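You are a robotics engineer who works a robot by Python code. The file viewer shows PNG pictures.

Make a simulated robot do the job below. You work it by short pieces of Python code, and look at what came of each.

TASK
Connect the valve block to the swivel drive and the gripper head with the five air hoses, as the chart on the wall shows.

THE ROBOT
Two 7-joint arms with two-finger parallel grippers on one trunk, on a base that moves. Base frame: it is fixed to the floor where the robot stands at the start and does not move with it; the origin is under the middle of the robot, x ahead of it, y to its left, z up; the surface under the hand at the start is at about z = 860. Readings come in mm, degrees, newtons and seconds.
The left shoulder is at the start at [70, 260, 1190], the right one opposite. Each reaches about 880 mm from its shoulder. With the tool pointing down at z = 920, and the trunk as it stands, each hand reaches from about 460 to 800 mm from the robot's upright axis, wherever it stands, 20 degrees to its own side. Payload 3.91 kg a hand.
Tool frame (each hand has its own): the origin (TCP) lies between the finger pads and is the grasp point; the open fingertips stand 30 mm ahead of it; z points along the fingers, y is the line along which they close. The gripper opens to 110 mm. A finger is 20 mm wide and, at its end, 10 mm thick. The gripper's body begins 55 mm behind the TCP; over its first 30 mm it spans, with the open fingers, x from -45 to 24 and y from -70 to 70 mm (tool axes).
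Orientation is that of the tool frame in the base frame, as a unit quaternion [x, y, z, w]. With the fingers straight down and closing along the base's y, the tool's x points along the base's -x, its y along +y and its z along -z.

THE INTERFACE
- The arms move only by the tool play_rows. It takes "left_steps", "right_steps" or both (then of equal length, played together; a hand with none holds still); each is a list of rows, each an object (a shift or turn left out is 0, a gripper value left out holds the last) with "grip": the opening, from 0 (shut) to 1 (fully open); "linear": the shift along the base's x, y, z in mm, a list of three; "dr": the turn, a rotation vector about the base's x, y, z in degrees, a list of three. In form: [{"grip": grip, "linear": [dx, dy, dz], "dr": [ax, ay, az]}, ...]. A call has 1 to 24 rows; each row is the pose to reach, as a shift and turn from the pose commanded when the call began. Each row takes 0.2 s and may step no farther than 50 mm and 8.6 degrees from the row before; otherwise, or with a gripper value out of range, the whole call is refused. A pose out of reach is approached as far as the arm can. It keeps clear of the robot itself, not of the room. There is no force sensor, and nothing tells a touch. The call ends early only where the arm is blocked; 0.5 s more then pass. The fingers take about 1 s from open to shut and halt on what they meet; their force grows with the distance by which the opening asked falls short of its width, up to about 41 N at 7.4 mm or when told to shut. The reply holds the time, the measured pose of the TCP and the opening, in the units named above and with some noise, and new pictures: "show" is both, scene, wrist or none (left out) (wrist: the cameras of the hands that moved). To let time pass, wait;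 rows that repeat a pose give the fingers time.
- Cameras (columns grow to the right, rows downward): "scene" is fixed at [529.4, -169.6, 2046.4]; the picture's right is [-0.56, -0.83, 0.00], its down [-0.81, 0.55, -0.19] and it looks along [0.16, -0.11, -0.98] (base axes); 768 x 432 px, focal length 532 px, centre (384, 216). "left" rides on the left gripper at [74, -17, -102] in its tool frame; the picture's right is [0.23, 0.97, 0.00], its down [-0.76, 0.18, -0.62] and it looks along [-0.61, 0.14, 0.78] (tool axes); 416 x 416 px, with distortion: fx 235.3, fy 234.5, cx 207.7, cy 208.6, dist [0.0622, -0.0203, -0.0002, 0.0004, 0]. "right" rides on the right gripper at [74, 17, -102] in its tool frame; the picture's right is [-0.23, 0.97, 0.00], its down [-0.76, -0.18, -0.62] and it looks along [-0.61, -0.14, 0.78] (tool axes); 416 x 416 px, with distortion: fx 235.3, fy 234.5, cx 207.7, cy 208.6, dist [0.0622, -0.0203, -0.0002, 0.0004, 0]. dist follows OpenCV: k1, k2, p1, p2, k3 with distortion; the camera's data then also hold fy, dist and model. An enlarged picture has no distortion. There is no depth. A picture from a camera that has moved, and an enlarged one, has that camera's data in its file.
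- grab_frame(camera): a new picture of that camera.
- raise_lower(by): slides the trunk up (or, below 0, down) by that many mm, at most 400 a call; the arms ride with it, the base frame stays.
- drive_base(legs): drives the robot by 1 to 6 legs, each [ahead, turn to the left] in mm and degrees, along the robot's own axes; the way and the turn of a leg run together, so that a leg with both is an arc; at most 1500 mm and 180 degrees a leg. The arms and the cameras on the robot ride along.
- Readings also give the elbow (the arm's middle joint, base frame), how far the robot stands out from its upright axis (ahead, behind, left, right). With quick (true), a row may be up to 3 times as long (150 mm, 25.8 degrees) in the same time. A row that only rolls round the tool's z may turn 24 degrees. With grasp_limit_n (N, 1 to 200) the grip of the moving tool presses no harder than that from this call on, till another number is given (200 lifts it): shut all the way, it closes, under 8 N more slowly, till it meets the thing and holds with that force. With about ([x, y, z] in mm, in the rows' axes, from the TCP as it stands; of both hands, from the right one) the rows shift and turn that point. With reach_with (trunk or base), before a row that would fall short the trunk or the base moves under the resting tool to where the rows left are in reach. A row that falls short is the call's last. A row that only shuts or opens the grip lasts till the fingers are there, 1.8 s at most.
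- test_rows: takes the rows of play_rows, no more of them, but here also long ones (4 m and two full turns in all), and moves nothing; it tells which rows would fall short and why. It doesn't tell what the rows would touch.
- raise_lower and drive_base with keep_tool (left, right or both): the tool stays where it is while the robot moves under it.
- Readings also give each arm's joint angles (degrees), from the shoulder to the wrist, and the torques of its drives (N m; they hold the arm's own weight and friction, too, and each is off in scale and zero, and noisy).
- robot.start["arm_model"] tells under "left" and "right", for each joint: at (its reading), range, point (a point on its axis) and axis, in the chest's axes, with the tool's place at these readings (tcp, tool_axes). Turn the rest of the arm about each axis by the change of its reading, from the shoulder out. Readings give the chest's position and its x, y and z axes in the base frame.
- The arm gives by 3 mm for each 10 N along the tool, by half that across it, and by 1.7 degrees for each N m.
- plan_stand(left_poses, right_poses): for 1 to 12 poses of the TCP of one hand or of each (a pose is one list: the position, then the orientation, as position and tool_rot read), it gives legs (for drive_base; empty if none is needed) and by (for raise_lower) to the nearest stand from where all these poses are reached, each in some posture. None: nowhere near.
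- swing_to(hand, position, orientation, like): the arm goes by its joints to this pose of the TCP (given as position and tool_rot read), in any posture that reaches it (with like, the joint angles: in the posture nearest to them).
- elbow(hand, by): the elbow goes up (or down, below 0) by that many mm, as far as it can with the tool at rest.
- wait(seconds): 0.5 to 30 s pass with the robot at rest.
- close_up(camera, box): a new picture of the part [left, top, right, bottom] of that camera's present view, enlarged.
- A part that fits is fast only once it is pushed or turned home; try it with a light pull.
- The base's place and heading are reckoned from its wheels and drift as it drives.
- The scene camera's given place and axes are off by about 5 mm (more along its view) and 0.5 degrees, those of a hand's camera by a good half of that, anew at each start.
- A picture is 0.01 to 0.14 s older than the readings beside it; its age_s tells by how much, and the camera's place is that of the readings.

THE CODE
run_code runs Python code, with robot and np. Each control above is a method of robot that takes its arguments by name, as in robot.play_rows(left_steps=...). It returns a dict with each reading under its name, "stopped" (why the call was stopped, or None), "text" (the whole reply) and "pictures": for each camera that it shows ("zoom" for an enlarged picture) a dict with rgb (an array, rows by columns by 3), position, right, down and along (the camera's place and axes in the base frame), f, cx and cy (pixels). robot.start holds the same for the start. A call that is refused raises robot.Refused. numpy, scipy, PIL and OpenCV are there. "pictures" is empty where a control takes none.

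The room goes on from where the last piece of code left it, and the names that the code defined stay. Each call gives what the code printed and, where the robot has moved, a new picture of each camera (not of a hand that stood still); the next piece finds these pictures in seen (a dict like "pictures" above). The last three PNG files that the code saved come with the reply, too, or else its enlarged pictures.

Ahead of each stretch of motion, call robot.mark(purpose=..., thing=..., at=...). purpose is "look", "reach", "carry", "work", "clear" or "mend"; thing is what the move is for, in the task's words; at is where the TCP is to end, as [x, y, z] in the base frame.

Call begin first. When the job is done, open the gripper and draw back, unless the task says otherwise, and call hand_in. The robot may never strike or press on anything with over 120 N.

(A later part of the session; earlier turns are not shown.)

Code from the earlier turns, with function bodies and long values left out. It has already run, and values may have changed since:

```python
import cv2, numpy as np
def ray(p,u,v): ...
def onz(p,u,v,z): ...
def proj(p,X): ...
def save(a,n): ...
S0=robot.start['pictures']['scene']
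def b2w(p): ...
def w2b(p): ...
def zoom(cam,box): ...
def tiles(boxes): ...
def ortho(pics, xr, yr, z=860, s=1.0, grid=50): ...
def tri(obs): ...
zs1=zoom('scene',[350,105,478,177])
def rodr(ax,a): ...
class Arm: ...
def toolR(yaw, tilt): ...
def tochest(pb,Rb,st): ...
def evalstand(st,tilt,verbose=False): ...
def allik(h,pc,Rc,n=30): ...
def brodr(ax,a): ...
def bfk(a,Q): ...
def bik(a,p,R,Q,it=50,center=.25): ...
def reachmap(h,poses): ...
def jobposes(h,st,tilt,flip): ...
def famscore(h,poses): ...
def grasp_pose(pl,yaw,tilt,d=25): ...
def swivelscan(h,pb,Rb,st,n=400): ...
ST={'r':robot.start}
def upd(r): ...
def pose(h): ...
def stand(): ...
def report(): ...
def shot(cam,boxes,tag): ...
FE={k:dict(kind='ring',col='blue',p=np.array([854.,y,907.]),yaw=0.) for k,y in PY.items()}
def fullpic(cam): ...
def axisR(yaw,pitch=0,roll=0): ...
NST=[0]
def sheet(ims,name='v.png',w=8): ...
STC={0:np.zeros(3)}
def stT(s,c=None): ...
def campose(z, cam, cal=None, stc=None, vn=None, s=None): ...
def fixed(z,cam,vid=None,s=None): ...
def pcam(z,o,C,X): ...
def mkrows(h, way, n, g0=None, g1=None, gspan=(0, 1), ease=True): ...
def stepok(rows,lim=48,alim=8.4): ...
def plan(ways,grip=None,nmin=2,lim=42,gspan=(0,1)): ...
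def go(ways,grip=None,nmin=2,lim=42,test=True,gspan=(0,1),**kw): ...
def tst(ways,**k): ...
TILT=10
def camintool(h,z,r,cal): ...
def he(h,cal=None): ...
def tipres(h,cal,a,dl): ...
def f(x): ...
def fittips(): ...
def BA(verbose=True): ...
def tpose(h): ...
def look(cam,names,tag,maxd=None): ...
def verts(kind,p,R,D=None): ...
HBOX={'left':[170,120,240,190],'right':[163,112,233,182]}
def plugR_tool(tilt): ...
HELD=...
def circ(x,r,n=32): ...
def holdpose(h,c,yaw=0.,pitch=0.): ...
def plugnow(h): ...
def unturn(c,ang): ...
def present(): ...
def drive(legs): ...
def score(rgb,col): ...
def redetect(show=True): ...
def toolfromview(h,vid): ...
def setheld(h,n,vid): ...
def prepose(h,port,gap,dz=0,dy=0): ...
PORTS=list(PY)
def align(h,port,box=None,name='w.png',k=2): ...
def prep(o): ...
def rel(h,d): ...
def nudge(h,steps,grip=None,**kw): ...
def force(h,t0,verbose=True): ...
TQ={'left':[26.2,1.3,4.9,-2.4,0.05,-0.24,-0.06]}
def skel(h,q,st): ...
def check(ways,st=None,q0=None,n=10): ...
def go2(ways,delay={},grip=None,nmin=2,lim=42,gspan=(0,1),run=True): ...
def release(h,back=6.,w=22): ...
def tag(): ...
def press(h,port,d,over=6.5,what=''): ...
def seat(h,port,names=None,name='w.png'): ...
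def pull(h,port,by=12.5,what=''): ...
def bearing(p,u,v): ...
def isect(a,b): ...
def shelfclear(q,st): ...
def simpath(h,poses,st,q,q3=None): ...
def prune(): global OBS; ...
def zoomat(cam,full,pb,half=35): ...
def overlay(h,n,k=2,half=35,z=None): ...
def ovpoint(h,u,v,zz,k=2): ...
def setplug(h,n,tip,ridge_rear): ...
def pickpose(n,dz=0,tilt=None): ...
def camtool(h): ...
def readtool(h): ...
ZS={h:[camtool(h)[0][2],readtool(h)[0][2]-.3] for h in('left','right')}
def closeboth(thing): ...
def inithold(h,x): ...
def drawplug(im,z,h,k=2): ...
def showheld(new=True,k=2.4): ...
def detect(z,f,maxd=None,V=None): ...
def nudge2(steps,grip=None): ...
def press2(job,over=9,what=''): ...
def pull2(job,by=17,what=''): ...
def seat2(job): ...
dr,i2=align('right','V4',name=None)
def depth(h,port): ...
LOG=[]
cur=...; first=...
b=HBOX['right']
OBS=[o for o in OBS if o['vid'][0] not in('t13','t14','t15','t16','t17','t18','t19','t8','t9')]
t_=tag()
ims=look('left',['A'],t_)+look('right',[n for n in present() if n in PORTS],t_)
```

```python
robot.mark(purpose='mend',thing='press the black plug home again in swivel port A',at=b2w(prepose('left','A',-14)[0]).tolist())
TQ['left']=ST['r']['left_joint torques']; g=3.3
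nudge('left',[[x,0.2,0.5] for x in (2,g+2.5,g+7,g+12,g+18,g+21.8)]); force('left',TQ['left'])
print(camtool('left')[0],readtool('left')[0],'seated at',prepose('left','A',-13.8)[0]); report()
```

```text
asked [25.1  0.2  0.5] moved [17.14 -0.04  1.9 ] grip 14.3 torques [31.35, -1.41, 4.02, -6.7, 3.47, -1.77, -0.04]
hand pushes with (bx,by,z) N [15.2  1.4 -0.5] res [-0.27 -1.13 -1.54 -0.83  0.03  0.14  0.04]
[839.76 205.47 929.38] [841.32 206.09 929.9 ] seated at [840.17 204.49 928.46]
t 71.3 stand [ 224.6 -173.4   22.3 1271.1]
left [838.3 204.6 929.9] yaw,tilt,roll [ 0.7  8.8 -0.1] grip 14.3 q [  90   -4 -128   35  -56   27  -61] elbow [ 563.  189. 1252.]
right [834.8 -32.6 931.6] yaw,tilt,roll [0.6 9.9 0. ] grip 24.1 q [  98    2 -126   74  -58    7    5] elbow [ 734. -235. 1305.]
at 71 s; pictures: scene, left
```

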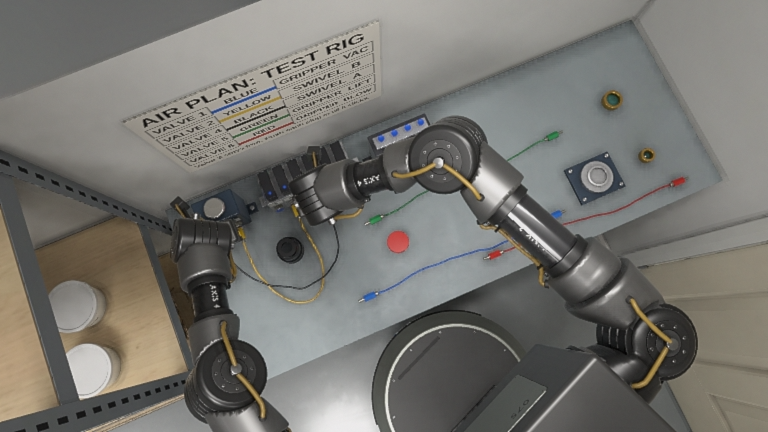

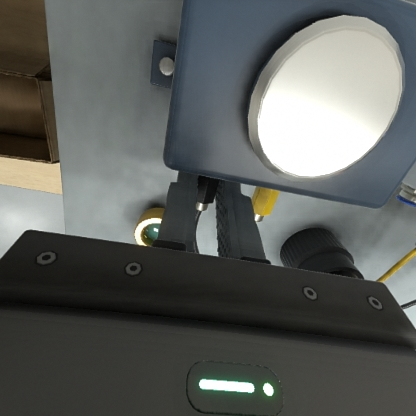

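```python
F=pull('left','A',by=12.5,what='black plug'); print(camtool('left')[0],readtool('left')[0])
st=stand(); q=np.array(ST['r']['left_joint angles'])
for nm,path in (('a',[((835,203,930),0),((832,185,975),10),((815,130,1000),40),((770,85,1005),80),((715,70,1005),114)]),
                ('b',[((835,203,930),0),((832,185,975),10),((820,120,1000),40),((790,60,1005),80),((750,40,1005),114)])):
    Q=simpath('left',[grasp_pose(c,y,TILT) for c,y in path],st,q); print(nm,[int(shelfclear(x,st)) for x in Q],[x.round().tolist() for x in Q[-2:]])
```

```text
asked [-12.5   0.    0. ] moved [-0.98  0.31  0.3 ] grip 14.3 torques [23.44, 0.44, 3.32, -0.88, -1.21, 0.87, -0.05]
hand pushes with (bx,by,z) N [-6.2 -1.4 -1.6] res [ 0.14  0.21 -0.49 -0.09  0.06  0.07  0.03]
[839.61 205.83 928.19] [840.34 206.41 930.2 ]
a [46, 49, 79, 105, 95] [[104.0, -9.0, -118.0, 64.0, -75.0, 18.0, 39.0], [108.0, -7.0, -120.0, 77.0, -73.0, 24.0, 83.0]]
b [46, 49, 91, 147, 148] [[103.0, -16.0, -119.0, 52.0, -77.0, 21.0, 34.0], [106.0, -16.0, -122.0, 61.0, -75.0, 29.0, 76.0]]
at 72 s; pictures: scene, right
```

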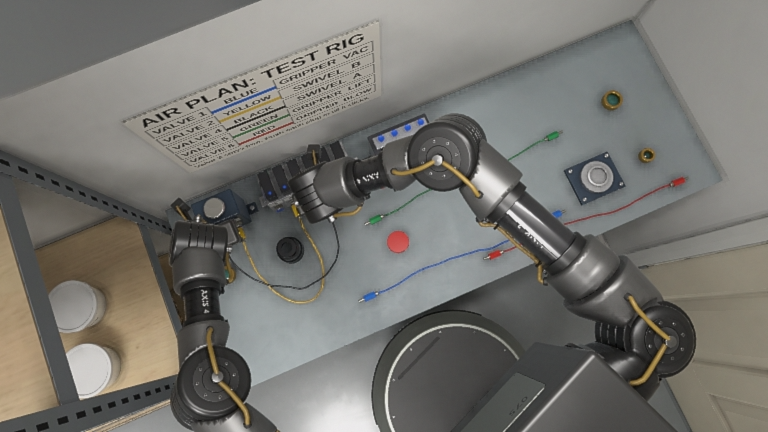

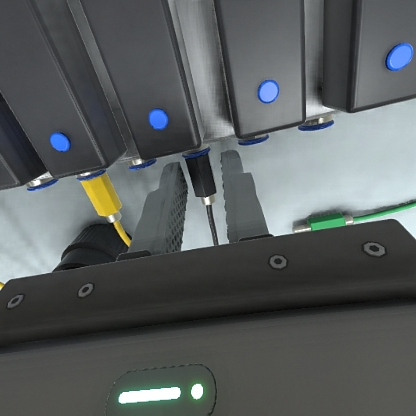

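```python
robot.mark(purpose='clear',thing='black plug in swivel port A',at=b2w((832,200,975)).tolist())
r=release('left',4,24); FE['A']['gone']=True
TURN=-22.3
pl,Rl=tpose('left'); pr,Rr=tpose('right')
cl=unturn((760,-112,985),TURN); cr=unturn((735,-520,985),TURN); print(cl,cr)
ways={'left':[(pl+[-4,0,38],Rl),grasp_pose((815,135,985),38,TILT),grasp_pose((765,92,985),78,TILT),grasp_pose(cl,92-TURN,TILT)],
      'right':[(pr+[-6,0,38],Rr),grasp_pose((815,-130,980),-25,TILT),grasp_pose(cr,-90-TURN,TILT)]}
check(ways)
robot.mark(purpose='reach',thing='green air hose plugs',at=b2w(ways['left'][-1][0]).tolist())
r=go2(ways,grip={'left':28,'right':28},gspan=(.4,1),nmin=18)
```

```text
asked [4 0 0] moved [-2.67 -0.43 -2.6 ] grip 24.0 torques [26.81, 0.0, 3.33, -3.24, 0.04, -0.03, -0.08]
[698.32  86.32 985.  ] [ 830.01 -300.65  985.  ]
left margins [22, 17, 12, 9, 7, 6, 7, 8, 10, 11] q [ 106.   -4. -119.   82.  -73.   19.   85.] elbow [ 549.  184. 1359.]
right margins [21, 17, 14, 13, 13, 12, 12, 11, 11, 10] q [ 110.   37. -125.  105.  -74.    6.   64.] elbow [ 749. -461. 1365.]
arm-arm axis dist [188, 172, 159, 159, 160, 167, 187, 214, 242, 268]
shelf dist [134, 141, 153, 170, 182, 189, 190, 185, 178, 171] right most -460
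18 rows: every row is in reach
t 77.7 stand [ 224.7 -173.4   22.3 1271.2]
left [ 698.1   79.3 1011.6] yaw,tilt,roll [114.4  10.   -0.2] grip 27.2 q [ 107   -4 -120   84  -71   20   87] elbow [ 553.  182. 1368.]
right [ 827.1 -300.3 1007.3] yaw,tilt,roll [-67.5   9.9   0.3] grip 28.2 q [ 110   38 -123  106  -75    5   64] elbow [ 750. -466. 1360.]
at 78 s; pictures: scene, right, left
```

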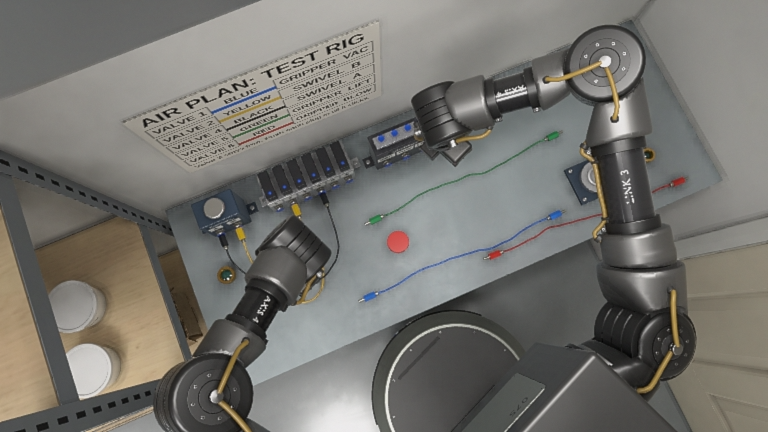

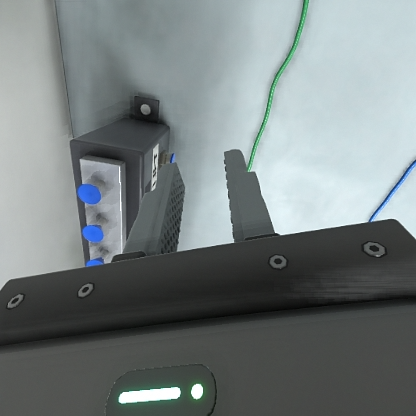

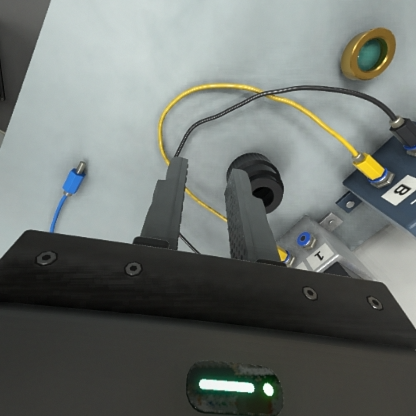

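```python
zA=zoom('scene',[205,185,333,257]); save(zA['rgb'],'w.png')
X,e=tri([(fixed(zs1,'scene'),425,103),(fixed(seen['right'],'right'),89,193)]); print('cup',w2b(X),e)
robot.mark(purpose='reach',thing='green air hose plugs',at=b2w((760,-116,1010)).tolist())
r=drive([[0,TURN]])
t_=tag(); ims=look('right',present(),t_)+look('left',present(),t_); sheet(ims); BA(False); print(STC[NST[0]])
for h in HELD: print(h,tpose(h)[0],camtool(h)[0],readtool(h)[0])
```

```text
cup [ 897.21 -281.03  987.75] [0.27, 0.27]
t 79.7 stand [ 225.7 -172.2   -0.3 1271.5]
left [ 759.3 -119.  1011.6] yaw,tilt,roll [91.9 10.  -0.3] grip 27.2 q [ 107   -4 -120   84  -71   20   87] elbow [ 661.   33. 1366.]
right [ 732.4 -517.  1007.8] yaw,tilt,roll [-89.7   9.9   0.1] grip 28.2 q [ 109   37 -123  106  -75    5   65] elbow [ 599. -643. 1362.]
rms 0.59 {'rr': 8.57, 'rt': 0.86, 'hl': 25.12, 'hr': 7.42} zp,zh,yaw [904.63 866.76   0.3 ] [0.66 0.7  0.17] dz 37.87 +- 0.32
poor [(('t6', 'left'), 'A', 1.6)]
[ 1.15  3.21 -0.1 ]
left [ 759.52 -117.57 1011.73] [ 759.45 -117.29 1011.71] [ 760.45 -115.83 1011.6 ]
right [ 733.87 -517.31 1008.02] [ 733.94 -517.59 1007.93] [ 732.79 -513.77 1007.8 ]
at 80 s; pictures: scene, right, left, w.png, v.png
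```

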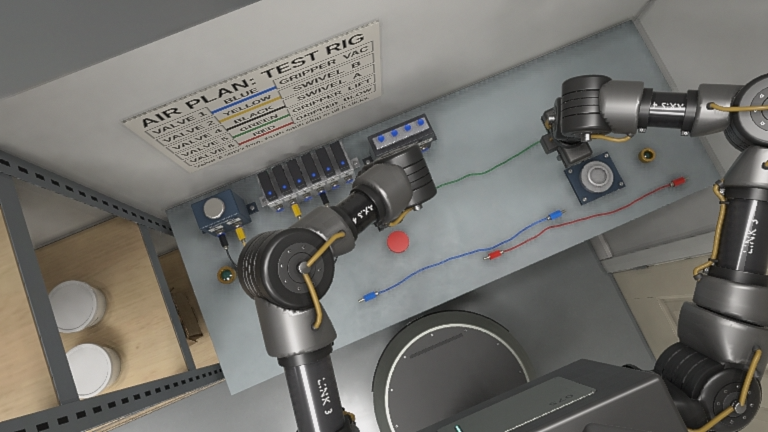

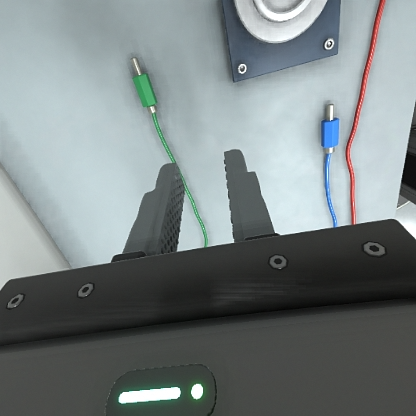

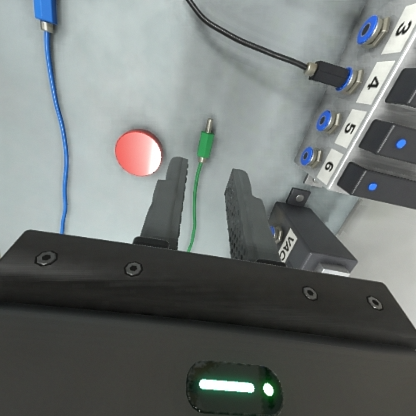

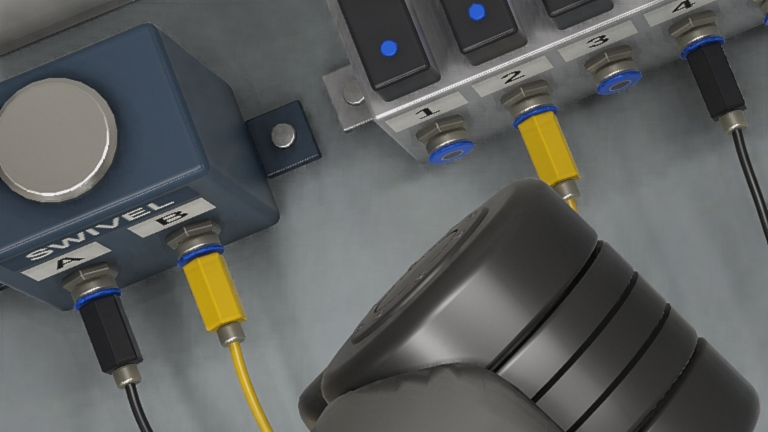

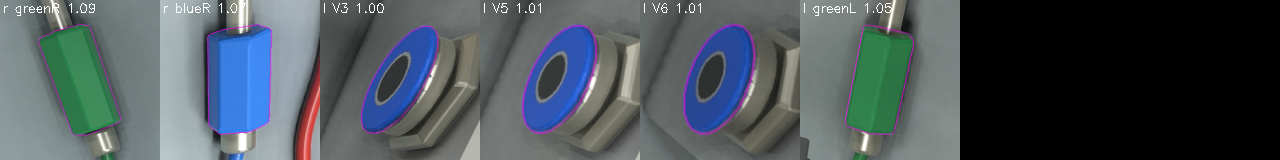

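```python
def topick(c,nmin=7):
    ways={h:[pickpose(c+s_,45),pickpose(c+s_,18),pickpose(c+s_,0.3)] for h,s_ in(('left','L'),('right','R'))}
    robot.mark(purpose='reach',thing=c+' air hose plugs',at=b2w(ways['left'][-1][0]).tolist())
    r=go2(ways,grip={'left':27,'right':27},nmin=nmin)
    if r: atpick(c)
def atpick(c):
    global PICKV
    PICKV=tag(); ims=look('right',present(),PICKV)+look('left',present(),PICKV); sheet(ims); BA(False)
    for h,s_ in(('left','L'),('right','R')):
        p,R=tpose(h); print(h,p,camtool(h)[0],readtool(h)[0],'plug in tool',R.T@(FE[c+s_]['p']-p),R.T@axisR(FE[c+s_]['yaw'])[:,0])
        ZS[h]=[p[2],readtool(h)[0][2]-.3]
print(FE['greenL'],FE['greenR'])
topick('green')
```

```text
{'kind': 'hex', 'col': 'green', 'p': array([ 764.46, -118.99,  866.86]), 'yaw': np.float64(92.1999070760872)} {'kind': 'hex', 'col': 'green', 'p': array([ 785.05, -573.83,  866.76]), 'yaw': np.float64(-88.48030248859307)}
7 rows: every row is in reach
t 81.8 stand [ 225.7 -172.2   -0.2 1270.5]
left [ 766.5 -125.7  893.9] yaw,tilt,roll [91.9 10.  -0.3] grip 27.2 q [  93   -8 -126   73  -66   12   84] elbow [ 669.   13. 1274.]
right [ 787.1 -566.8  894.8] yaw,tilt,roll [-88.4  10.2  -0. ] grip 27.2 q [  95   35 -127   83  -64    1   46] elbow [ 620. -634. 1280.]
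rms 0.59 {'rr': 8.57, 'rt': 0.85, 'hl': 25.13, 'hr': 7.43} zp,zh,yaw [904.68 866.84   0.3 ] [0.66 0.69 0.17] dz 37.84 +- 0.31
poor [(('t6', 'left'), 'A', 1.6)]
left [ 766.55 -124.13  893.66] [ 767.01 -123.4   893.83] [ 767.2  -123.18  893.9 ] plug in tool [ 0.51 -2.   27.23] [ 0.98 -0.    0.18]
right [ 785.9  -565.89  893.74] [ 785.85 -565.58  893.9 ] [ 787.22 -564.22  894.8 ] plug in tool [ 2.95  1.14 27.79] [ 0.98 -0.01  0.17]
at 82 s; pictures: scene, right, left, v.png
```

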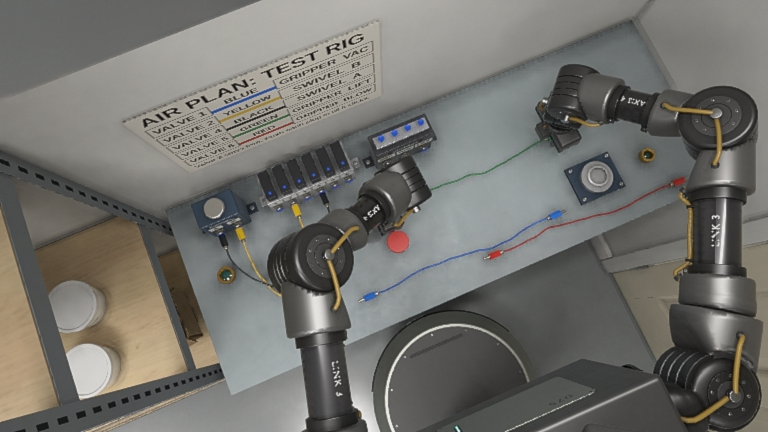

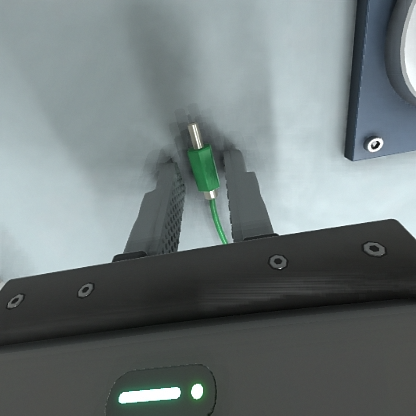

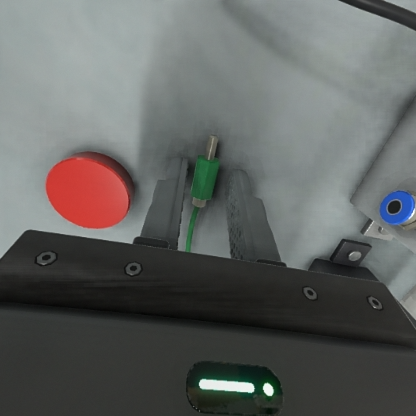

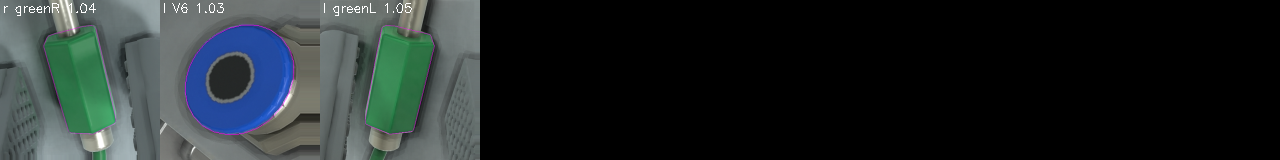

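```python
def grab(c):
    X={}
    for h,s_ in(('left','L'),('right','R')):
        p,R=tpose(h); X[h]=(R.T@(FE[c+s_]['p']-p))[0]
    closeboth(c+' air hose plugs')
    for h in X: inithold(h,X[h])
    for s_ in 'LR': FE[c+s_]['gone']=True
    showheld()
grab('green')
```

```text
t 82.6 stand [ 225.7 -172.2   -0.2 1270.5]
left [ 764.1 -126.3  894.1] yaw,tilt,roll [91.9 10.  -0.3] grip 13.7 q [  93   -8 -126   73  -66   12   84] elbow [ 669.   13. 1274.]
right [ 786.9 -567.6  895.1] yaw,tilt,roll [-88.4  10.2  -0. ] grip 13.6 q [  95   35 -126   83  -64    1   46] elbow [ 620. -634. 1280.]
{'left': array([893.7, 893.6, 892.8, 893.8]), 'right': array([893.7, 894.5, 893.4, 894.8])}
left [ 0.51 -0.2  27.12]
right [ 2.95  0.   28.21]
at 83 s; pictures: scene, right, left, w.png
```

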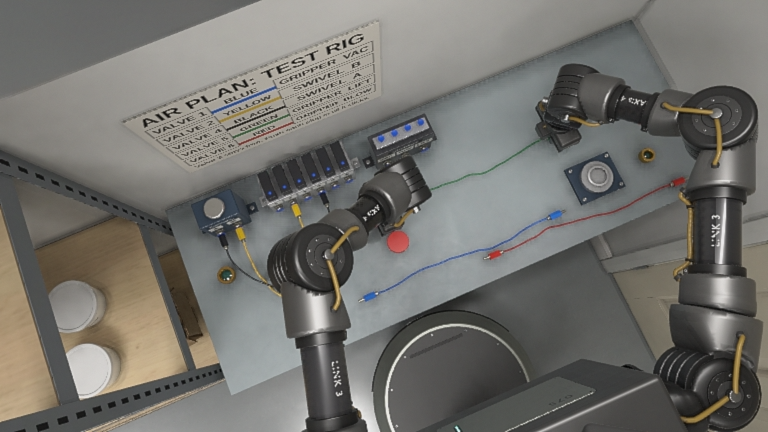

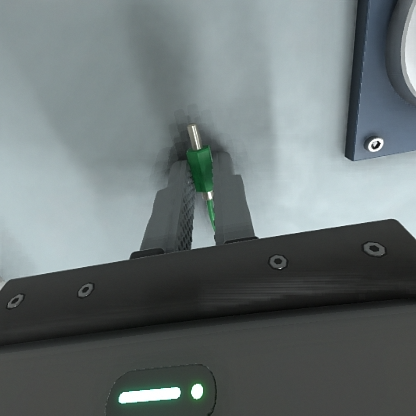

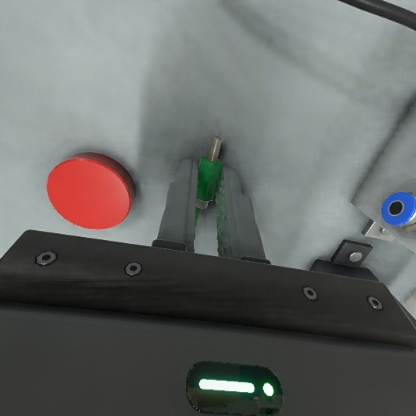

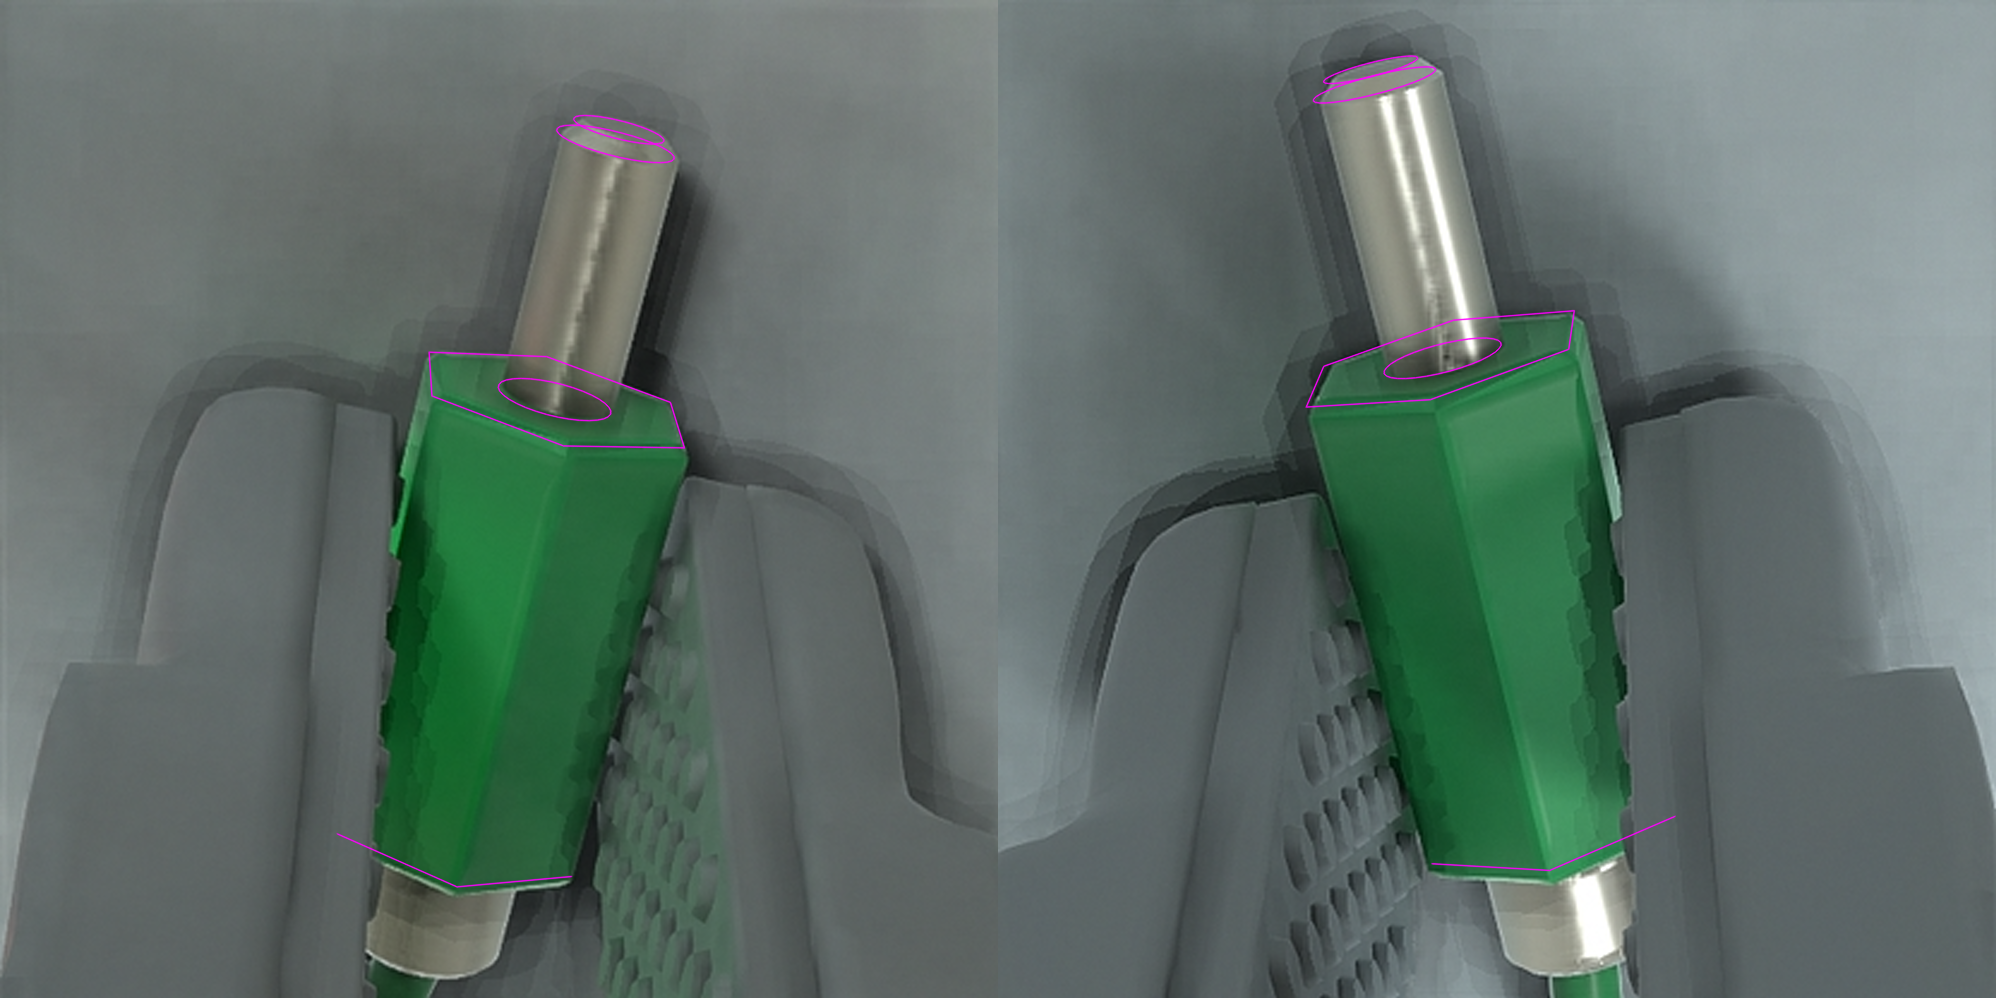

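```python
HELD['right']['c']=np.array([2.85,0.2,27.6]); HELD['left']['c']=HELD['left']['c']+[-.1,0.1,-.1]
l0=plugnow('left')[0]; r0=plugnow('right')[0]
ways={'left':[holdpose('left',l0+[0,-2,35],85),holdpose('left',(785,-95,955),38),prepose('left','V5',17,32,-2),prepose('left','V5',7)],
      'right':[holdpose('right',r0+[0,12,35],-82),holdpose('right',(790,-410,955),-38),prepose('right','LIFT',17,32,-6),prepose('right','LIFT',7)]}
w2={'left':ways['left']+[prepose('left','V5',-24)],'right':ways['right']+[prepose('right','LIFT',-24)]}
check(w2); go2(w2,run=False)
```

```text
left margins [15, 15, 16, 17, 18, 19, 21, 22, 23, 22] q [  94.    8. -117.   73.  -62.    2.  -22.] elbow [ 675.  110. 1283.]
right margins [15, 13, 13, 13, 15, 16, 18, 20, 21, 21] q [  93.    8. -115.   73.  -63.    1.  -23.] elbow [ 674. -456. 1279.]
arm-arm axis dist [303, 281, 252, 222, 197, 175, 157, 149, 147, 149]
shelf dist [312, 308, 301, 292, 282, 268, 250, 234, 231, 245] right most -636
15 rows: every row is in reach
at 83 s; pictures: scene
```

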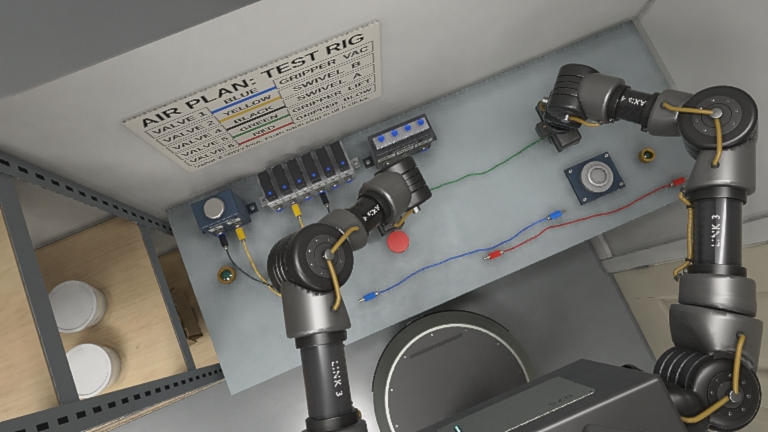

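```python
robot.mark(purpose='carry',thing='green air hose to valve 5 and gripper port LIFT',at=b2w(ways['left'][-1][0]).tolist())
r=go2(ways,nmin=16)
def prealign(job):
    t_=tag(); ims=[]
    for h in job: ims+=look(h,[n for n in present() if n in PORTS],t_)
    sheet(ims); BA(False); D={}; ims=[]
    for h,port in job.items():
        print(h,tpose(h)[0],camtool(h)[0],readtool(h)[0]); D[h],im=align(h,port,name=None); ims.append(im)
    save(np.hstack(ims),'w.png'); return D
D=prealign({'left':'V5','right':'LIFT'})
```

```text
16 rows: every row is in reach
t 87.0 stand [ 225.7 -172.2   -0.2 1268.6]
left [820.9 -68.2 930.7] yaw,tilt,roll [ 0.9 10.   0.2] grip 13.7 q [ 100    6 -127   84  -54    3  -10] elbow [ 676.  102. 1318.]
right [ 815.1 -281.4  929.2] yaw,tilt,roll [0.2 9.8 0. ] grip 13.6 q [  99    8 -125   86  -55    2  -12] elbow [ 675. -461. 1310.]
rms 0.6 {'rr': 8.56, 'rt': 0.84, 'hl': 25.14, 'hr': 7.43} zp,zh,yaw [904.62 866.78   0.27] [0.65 0.68 0.17] dz 37.84 +- 0.31
poor [(('t6', 'left'), 'A', 1.6)]
left [821.17 -66.68 930.29] [821.07 -66.96 930.82] [821.72 -65.98 930.7 ]
left V5 tip minus mouth (along, left, up) [-5.31 -0.86 -0.91] yaw,pitch [0.75 0.  ]
right [ 815.28 -278.62  928.85] [ 815.08 -277.9   928.5 ] [ 815.74 -279.23  929.2 ]
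right LIFT tip minus mouth (along, left, up) [-9.8   1.11 -2.67] yaw,pitch [-0.19 -0.36]
at 87 s; pictures: scene, right, left, v.png, w.png
```

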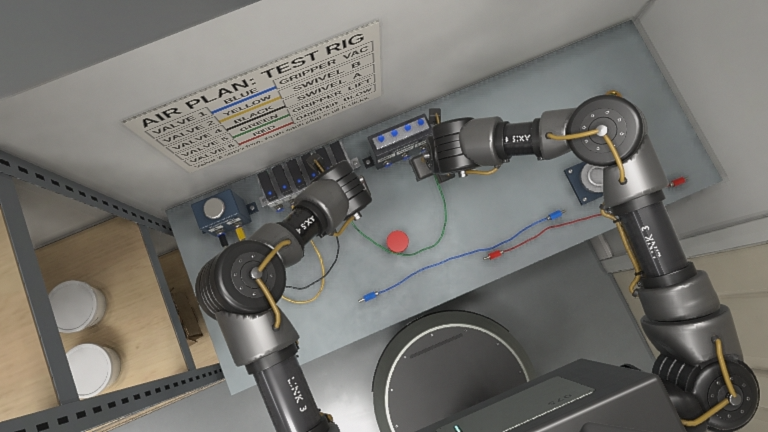

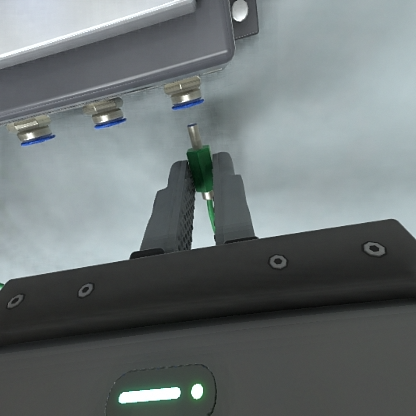

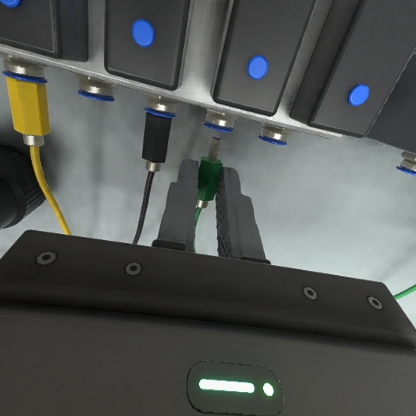

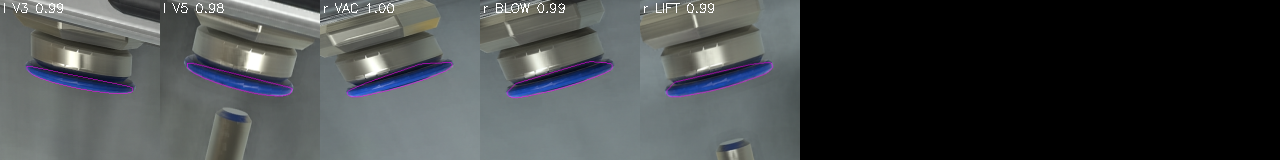

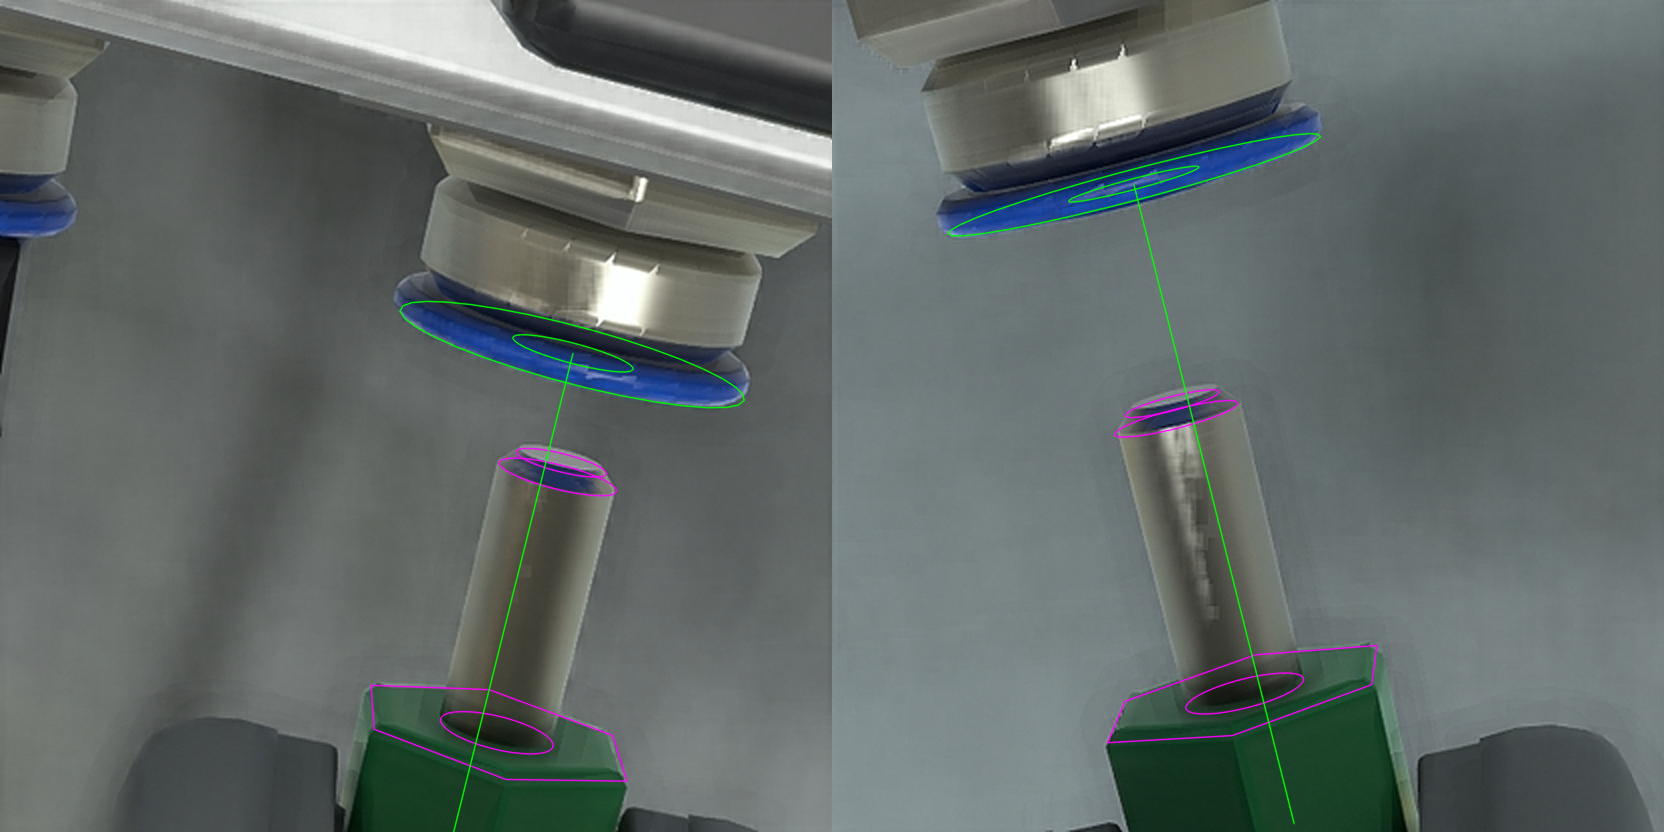

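```python
z=zoom('scene',[340,205,468,277]); save(z['rgb'],'w.png')
CAP0=w2b(onz(fixed(S0,'scene'),398,241.5,870)); print(CAP0)
```

```text
[ 698.13 -145.91  870.  ]
at 87 s; pictures: w.png
```

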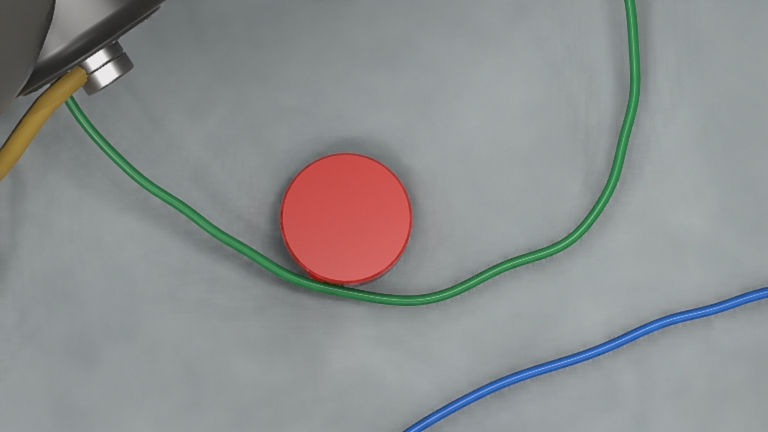

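```python
job={'left':'V5','right':'LIFT'}
D['left'][2]=-0.7
press2({h:(job[h],D[h]) for h in job},over=10.5,what='green air hose into valve 5 and gripper port LIFT'); seat2(job); report()
```

```text
left asked [29.61  1.    0.7 ] moved [19.08 -0.06  0.8 ] grip 13.7
right asked [34.1  -0.95  2.67] moved [22.2   0.15  3.7 ] grip 13.6
hand pushes with (bx,by,z) N [14.4  0.1  1.9] res [ 0.08 -0.11 -0.33 -0.46  0.03  0.1  -0.01]
hand pushes with (bx,by,z) N [17.9  0.4 -0.5] res [-0.01 -0.24 -0.48 -1.11  0.05  0.22 -0.1 ]
rms 0.6 {'rr': 8.56, 'rt': 0.84, 'hl': 25.14, 'hr': 7.43} zp,zh,yaw [904.61 866.78   0.28] [0.65 0.68 0.17] dz 37.84 +- 0.31
poor [(('t6', 'left'), 'A', 1.6)]
left V5 tip minus mouth (along, left, up) [13.65  0.01  0.1 ] yaw,pitch [ 0.58 -0.78]
right LIFT tip minus mouth (along, left, up) [12.74  0.64  1.06] yaw,pitch [ 0.12 -0.89]
t 88.7 stand [ 225.4 -172.2   -0.3 1269.4]
left [840.  -68.2 931.5] yaw,tilt,roll [0.7 9.1 0.2] grip 13.7 q [  99    5 -128   76  -54    8  -15] elbow [ 677.   93. 1309.]
right [ 837.3 -281.3  932.9] yaw,tilt,roll [ 0.5  9.1 -0.1] grip 13.6 q [  98    6 -126   76  -55    7  -17] elbow [ 674. -445. 1305.]
at 89 s; pictures: scene, right, left, w.png
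```

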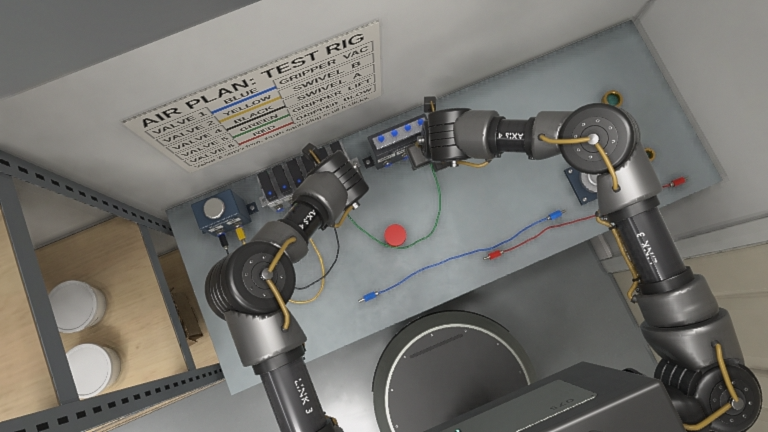

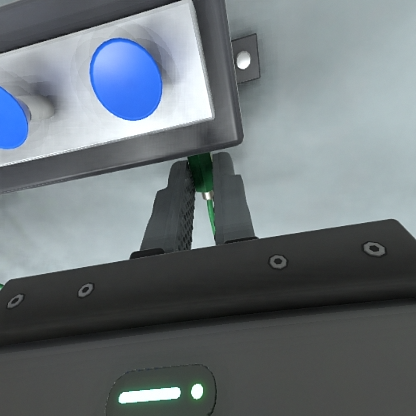

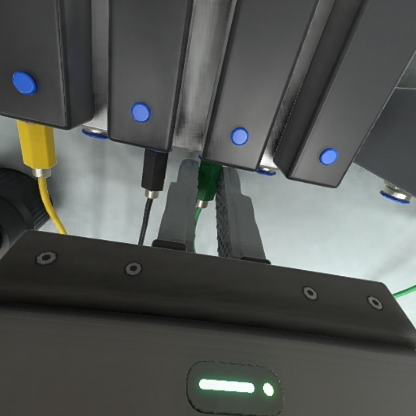

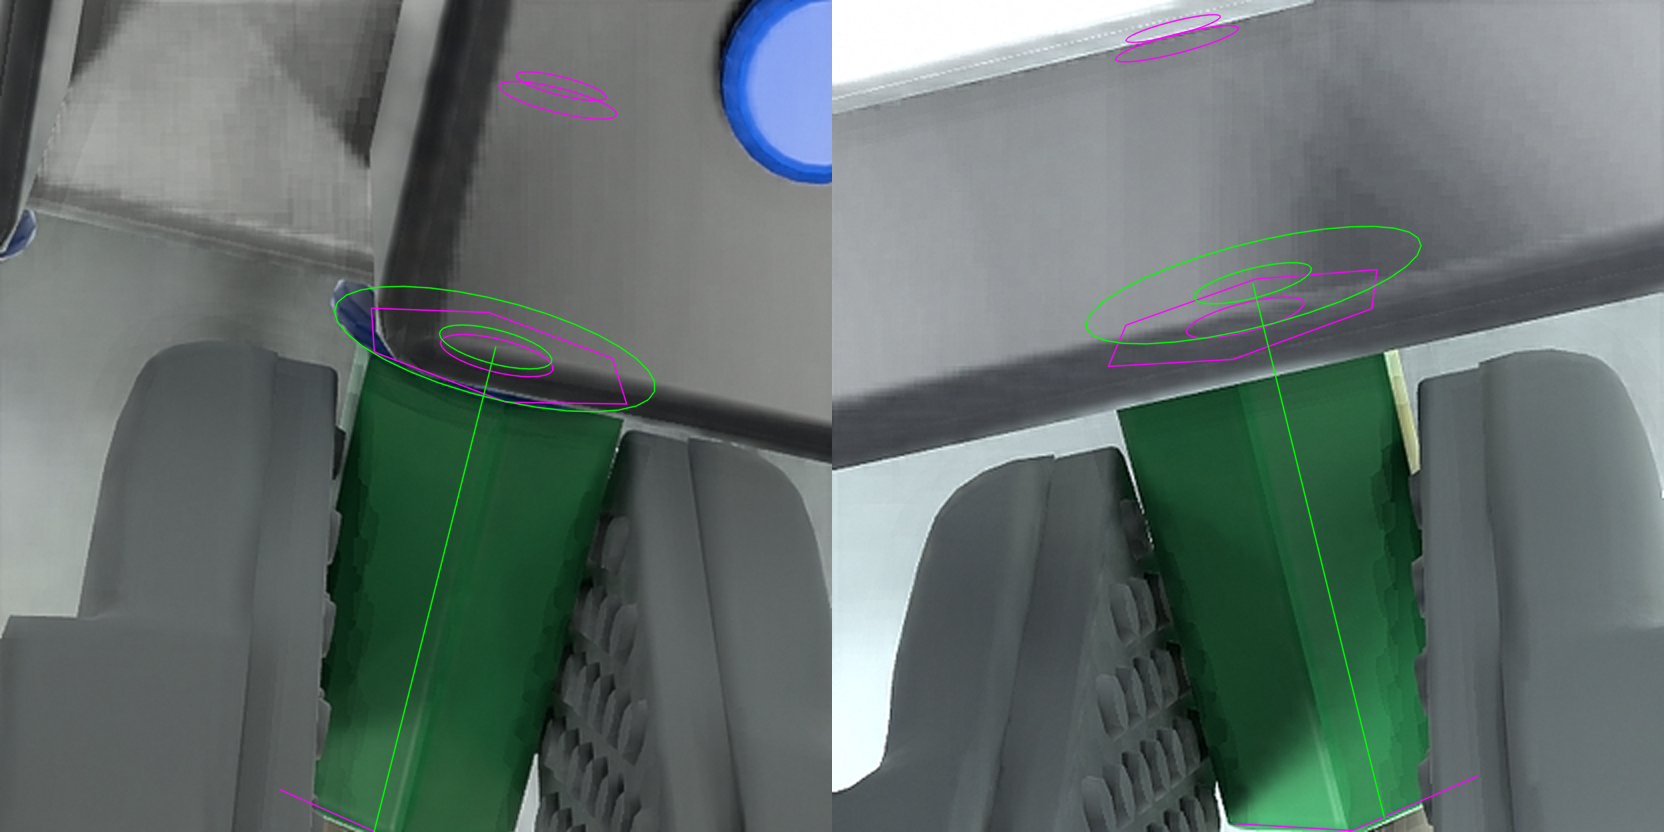

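```python
print(camtool('right')[0],'seated',prepose('right','LIFT',-13.8)[0])
pull2(job,by=15.5,what='green plugs')
print(camtool('right')[0],readtool('right')[0])
```

```text
[ 839.09 -280.49  933.22] seated [ 838.75 -279.69  931.32]
left asked [-15.5   0.    0. ] moved [-0.39  1.45  0.2 ] grip 13.7
right asked [-15.5   0.    0. ] moved [ 1.06 -0.71 -1.4 ] grip 13.6
hand pushes with (bx,by,z) N [-8.1  2.4 -0.5] res [ 0.03  0.44 -0.19 -0.48  0.07  0.13  0.07]
hand pushes with (bx,by,z) N [-3.8 -2.6 -1.2] res [ 0.2   0.28 -0.3  -0.38  0.06  0.11 -0.01]
rms 0.6 {'rr': 8.56, 'rt': 0.84, 'hl': 25.14, 'hr': 7.43} zp,zh,yaw [904.64 866.8    0.28] [0.65 0.68 0.17] dz 37.83 +- 0.31
poor [(('t6', 'left'), 'A', 1.6)]
left V5 tip minus mouth (along, left, up) [13.91  0.05  0.24] yaw,pitch [0.64 0.74]
right LIFT tip minus mouth (along, left, up) [14.35  0.2   0.36] yaw,pitch [0.26 0.34]
[ 838.38 -280.12  932.65] [ 839.13 -279.77  931.5 ]
at 90 s; pictures: scene, w.png
```

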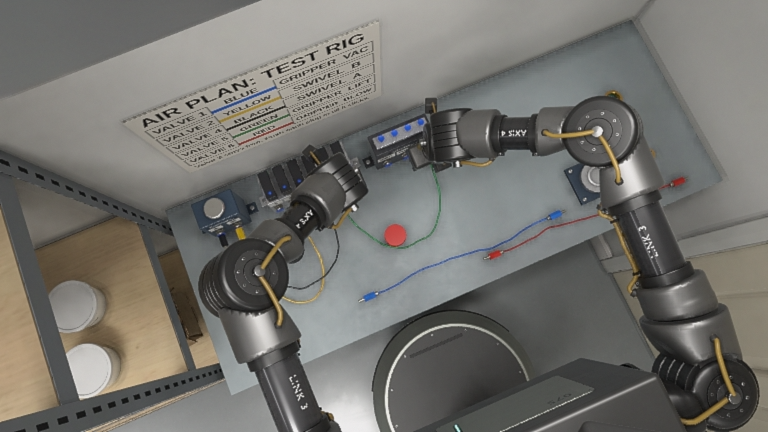

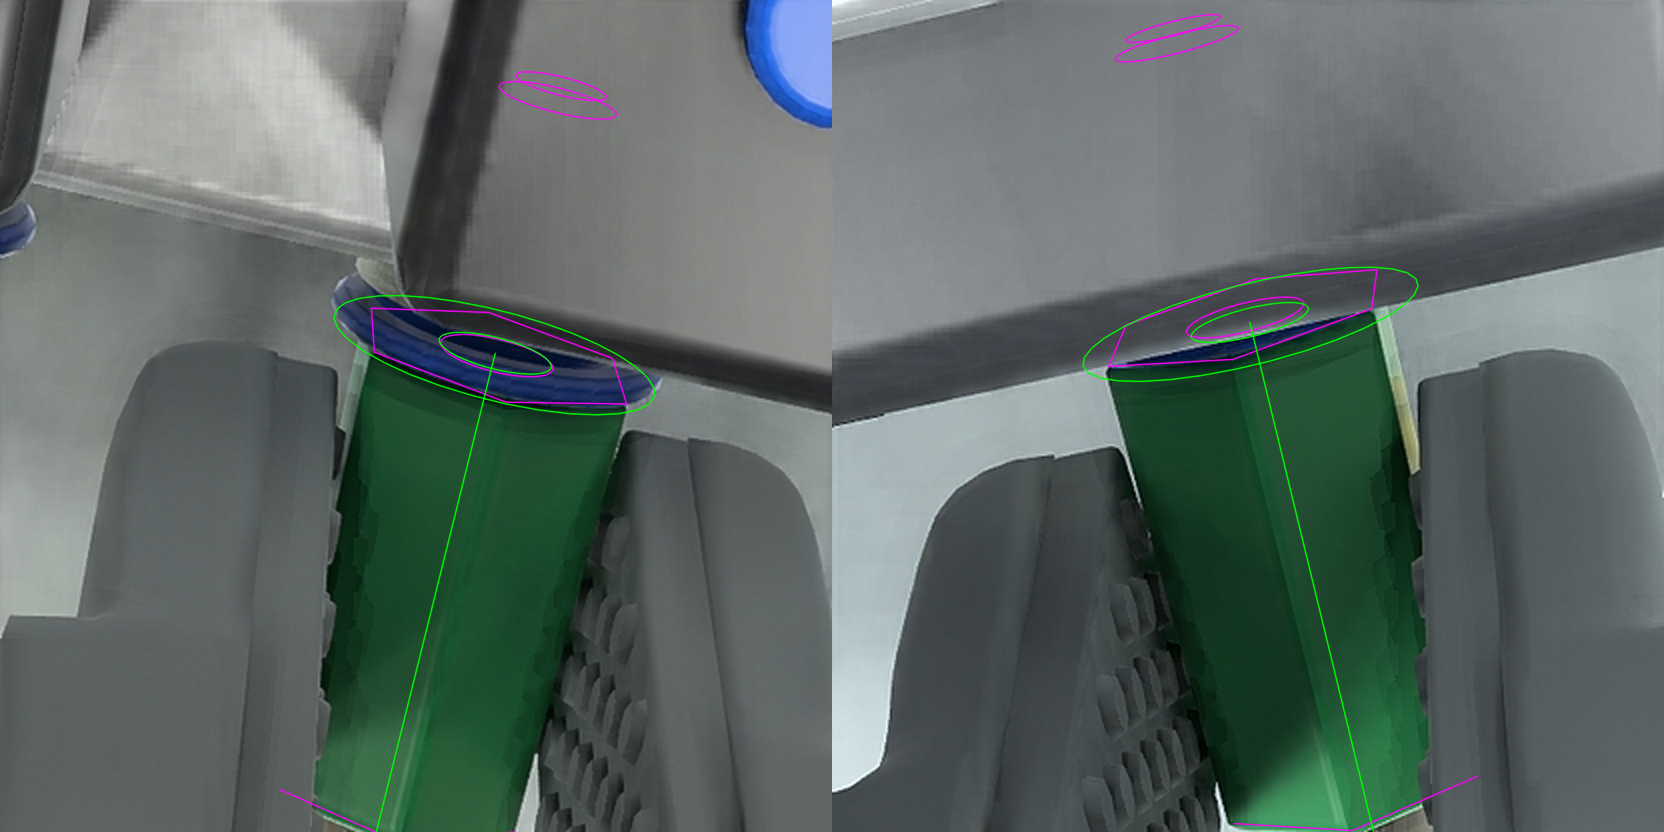

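```python
robot.mark(purpose='clear',thing='green plugs',at=b2w((832,-66,975)).tolist())
nudge2({'left':[[4.8,0,0],[4.8,0,0]],'right':[[3.2,0,0],[3.2,0,0]]},grip=[None,22])
FE['V5']['gone']=True; FE['LIFT']['gone']=True
pl,Rl=tpose('left'); pr,Rr=tpose('right')
ways={'left':[(pl+[-6,0,36],Rl),grasp_pose((720,-50,955),45,TILT),pickpose('blueL',45)],
      'right':[(pr+[-6,0,36],Rr),grasp_pose((720,-395,955),-45,TILT),pickpose('blueR',45)]}
w2={'left':ways['left']+[pickpose('blueL')],'right':ways['right']+[pickpose('blueR')]}
check(w2); go2(w2,run=False)
```

```text
left asked [4.8 0.  0. ] moved [-1.67 -1.35 -1.3 ] grip 22.1
right asked [3.2 0.  0. ] moved [-2.8   0.77  1.2 ] grip 22.1
left margins [24, 19, 15, 13, 13, 13, 14, 15, 15, 16] q [  94.    5. -123.  117.  -68.   -7.  110.] elbow [ 673.   95. 1279.]
right margins [23, 19, 15, 14, 13, 12, 12, 11, 11, 13] q [  94.   38. -125.  124.  -71.  -16.   83.] elbow [ 604. -647. 1271.]
arm-arm axis dist [143, 143, 162, 193, 223, 252, 283, 305, 311, 311]
shelf dist [243, 236, 229, 227, 231, 238, 248, 255, 256, 260] right most -649
16 rows: every row is in reach
at 91 s; pictures: scene, right, left
```

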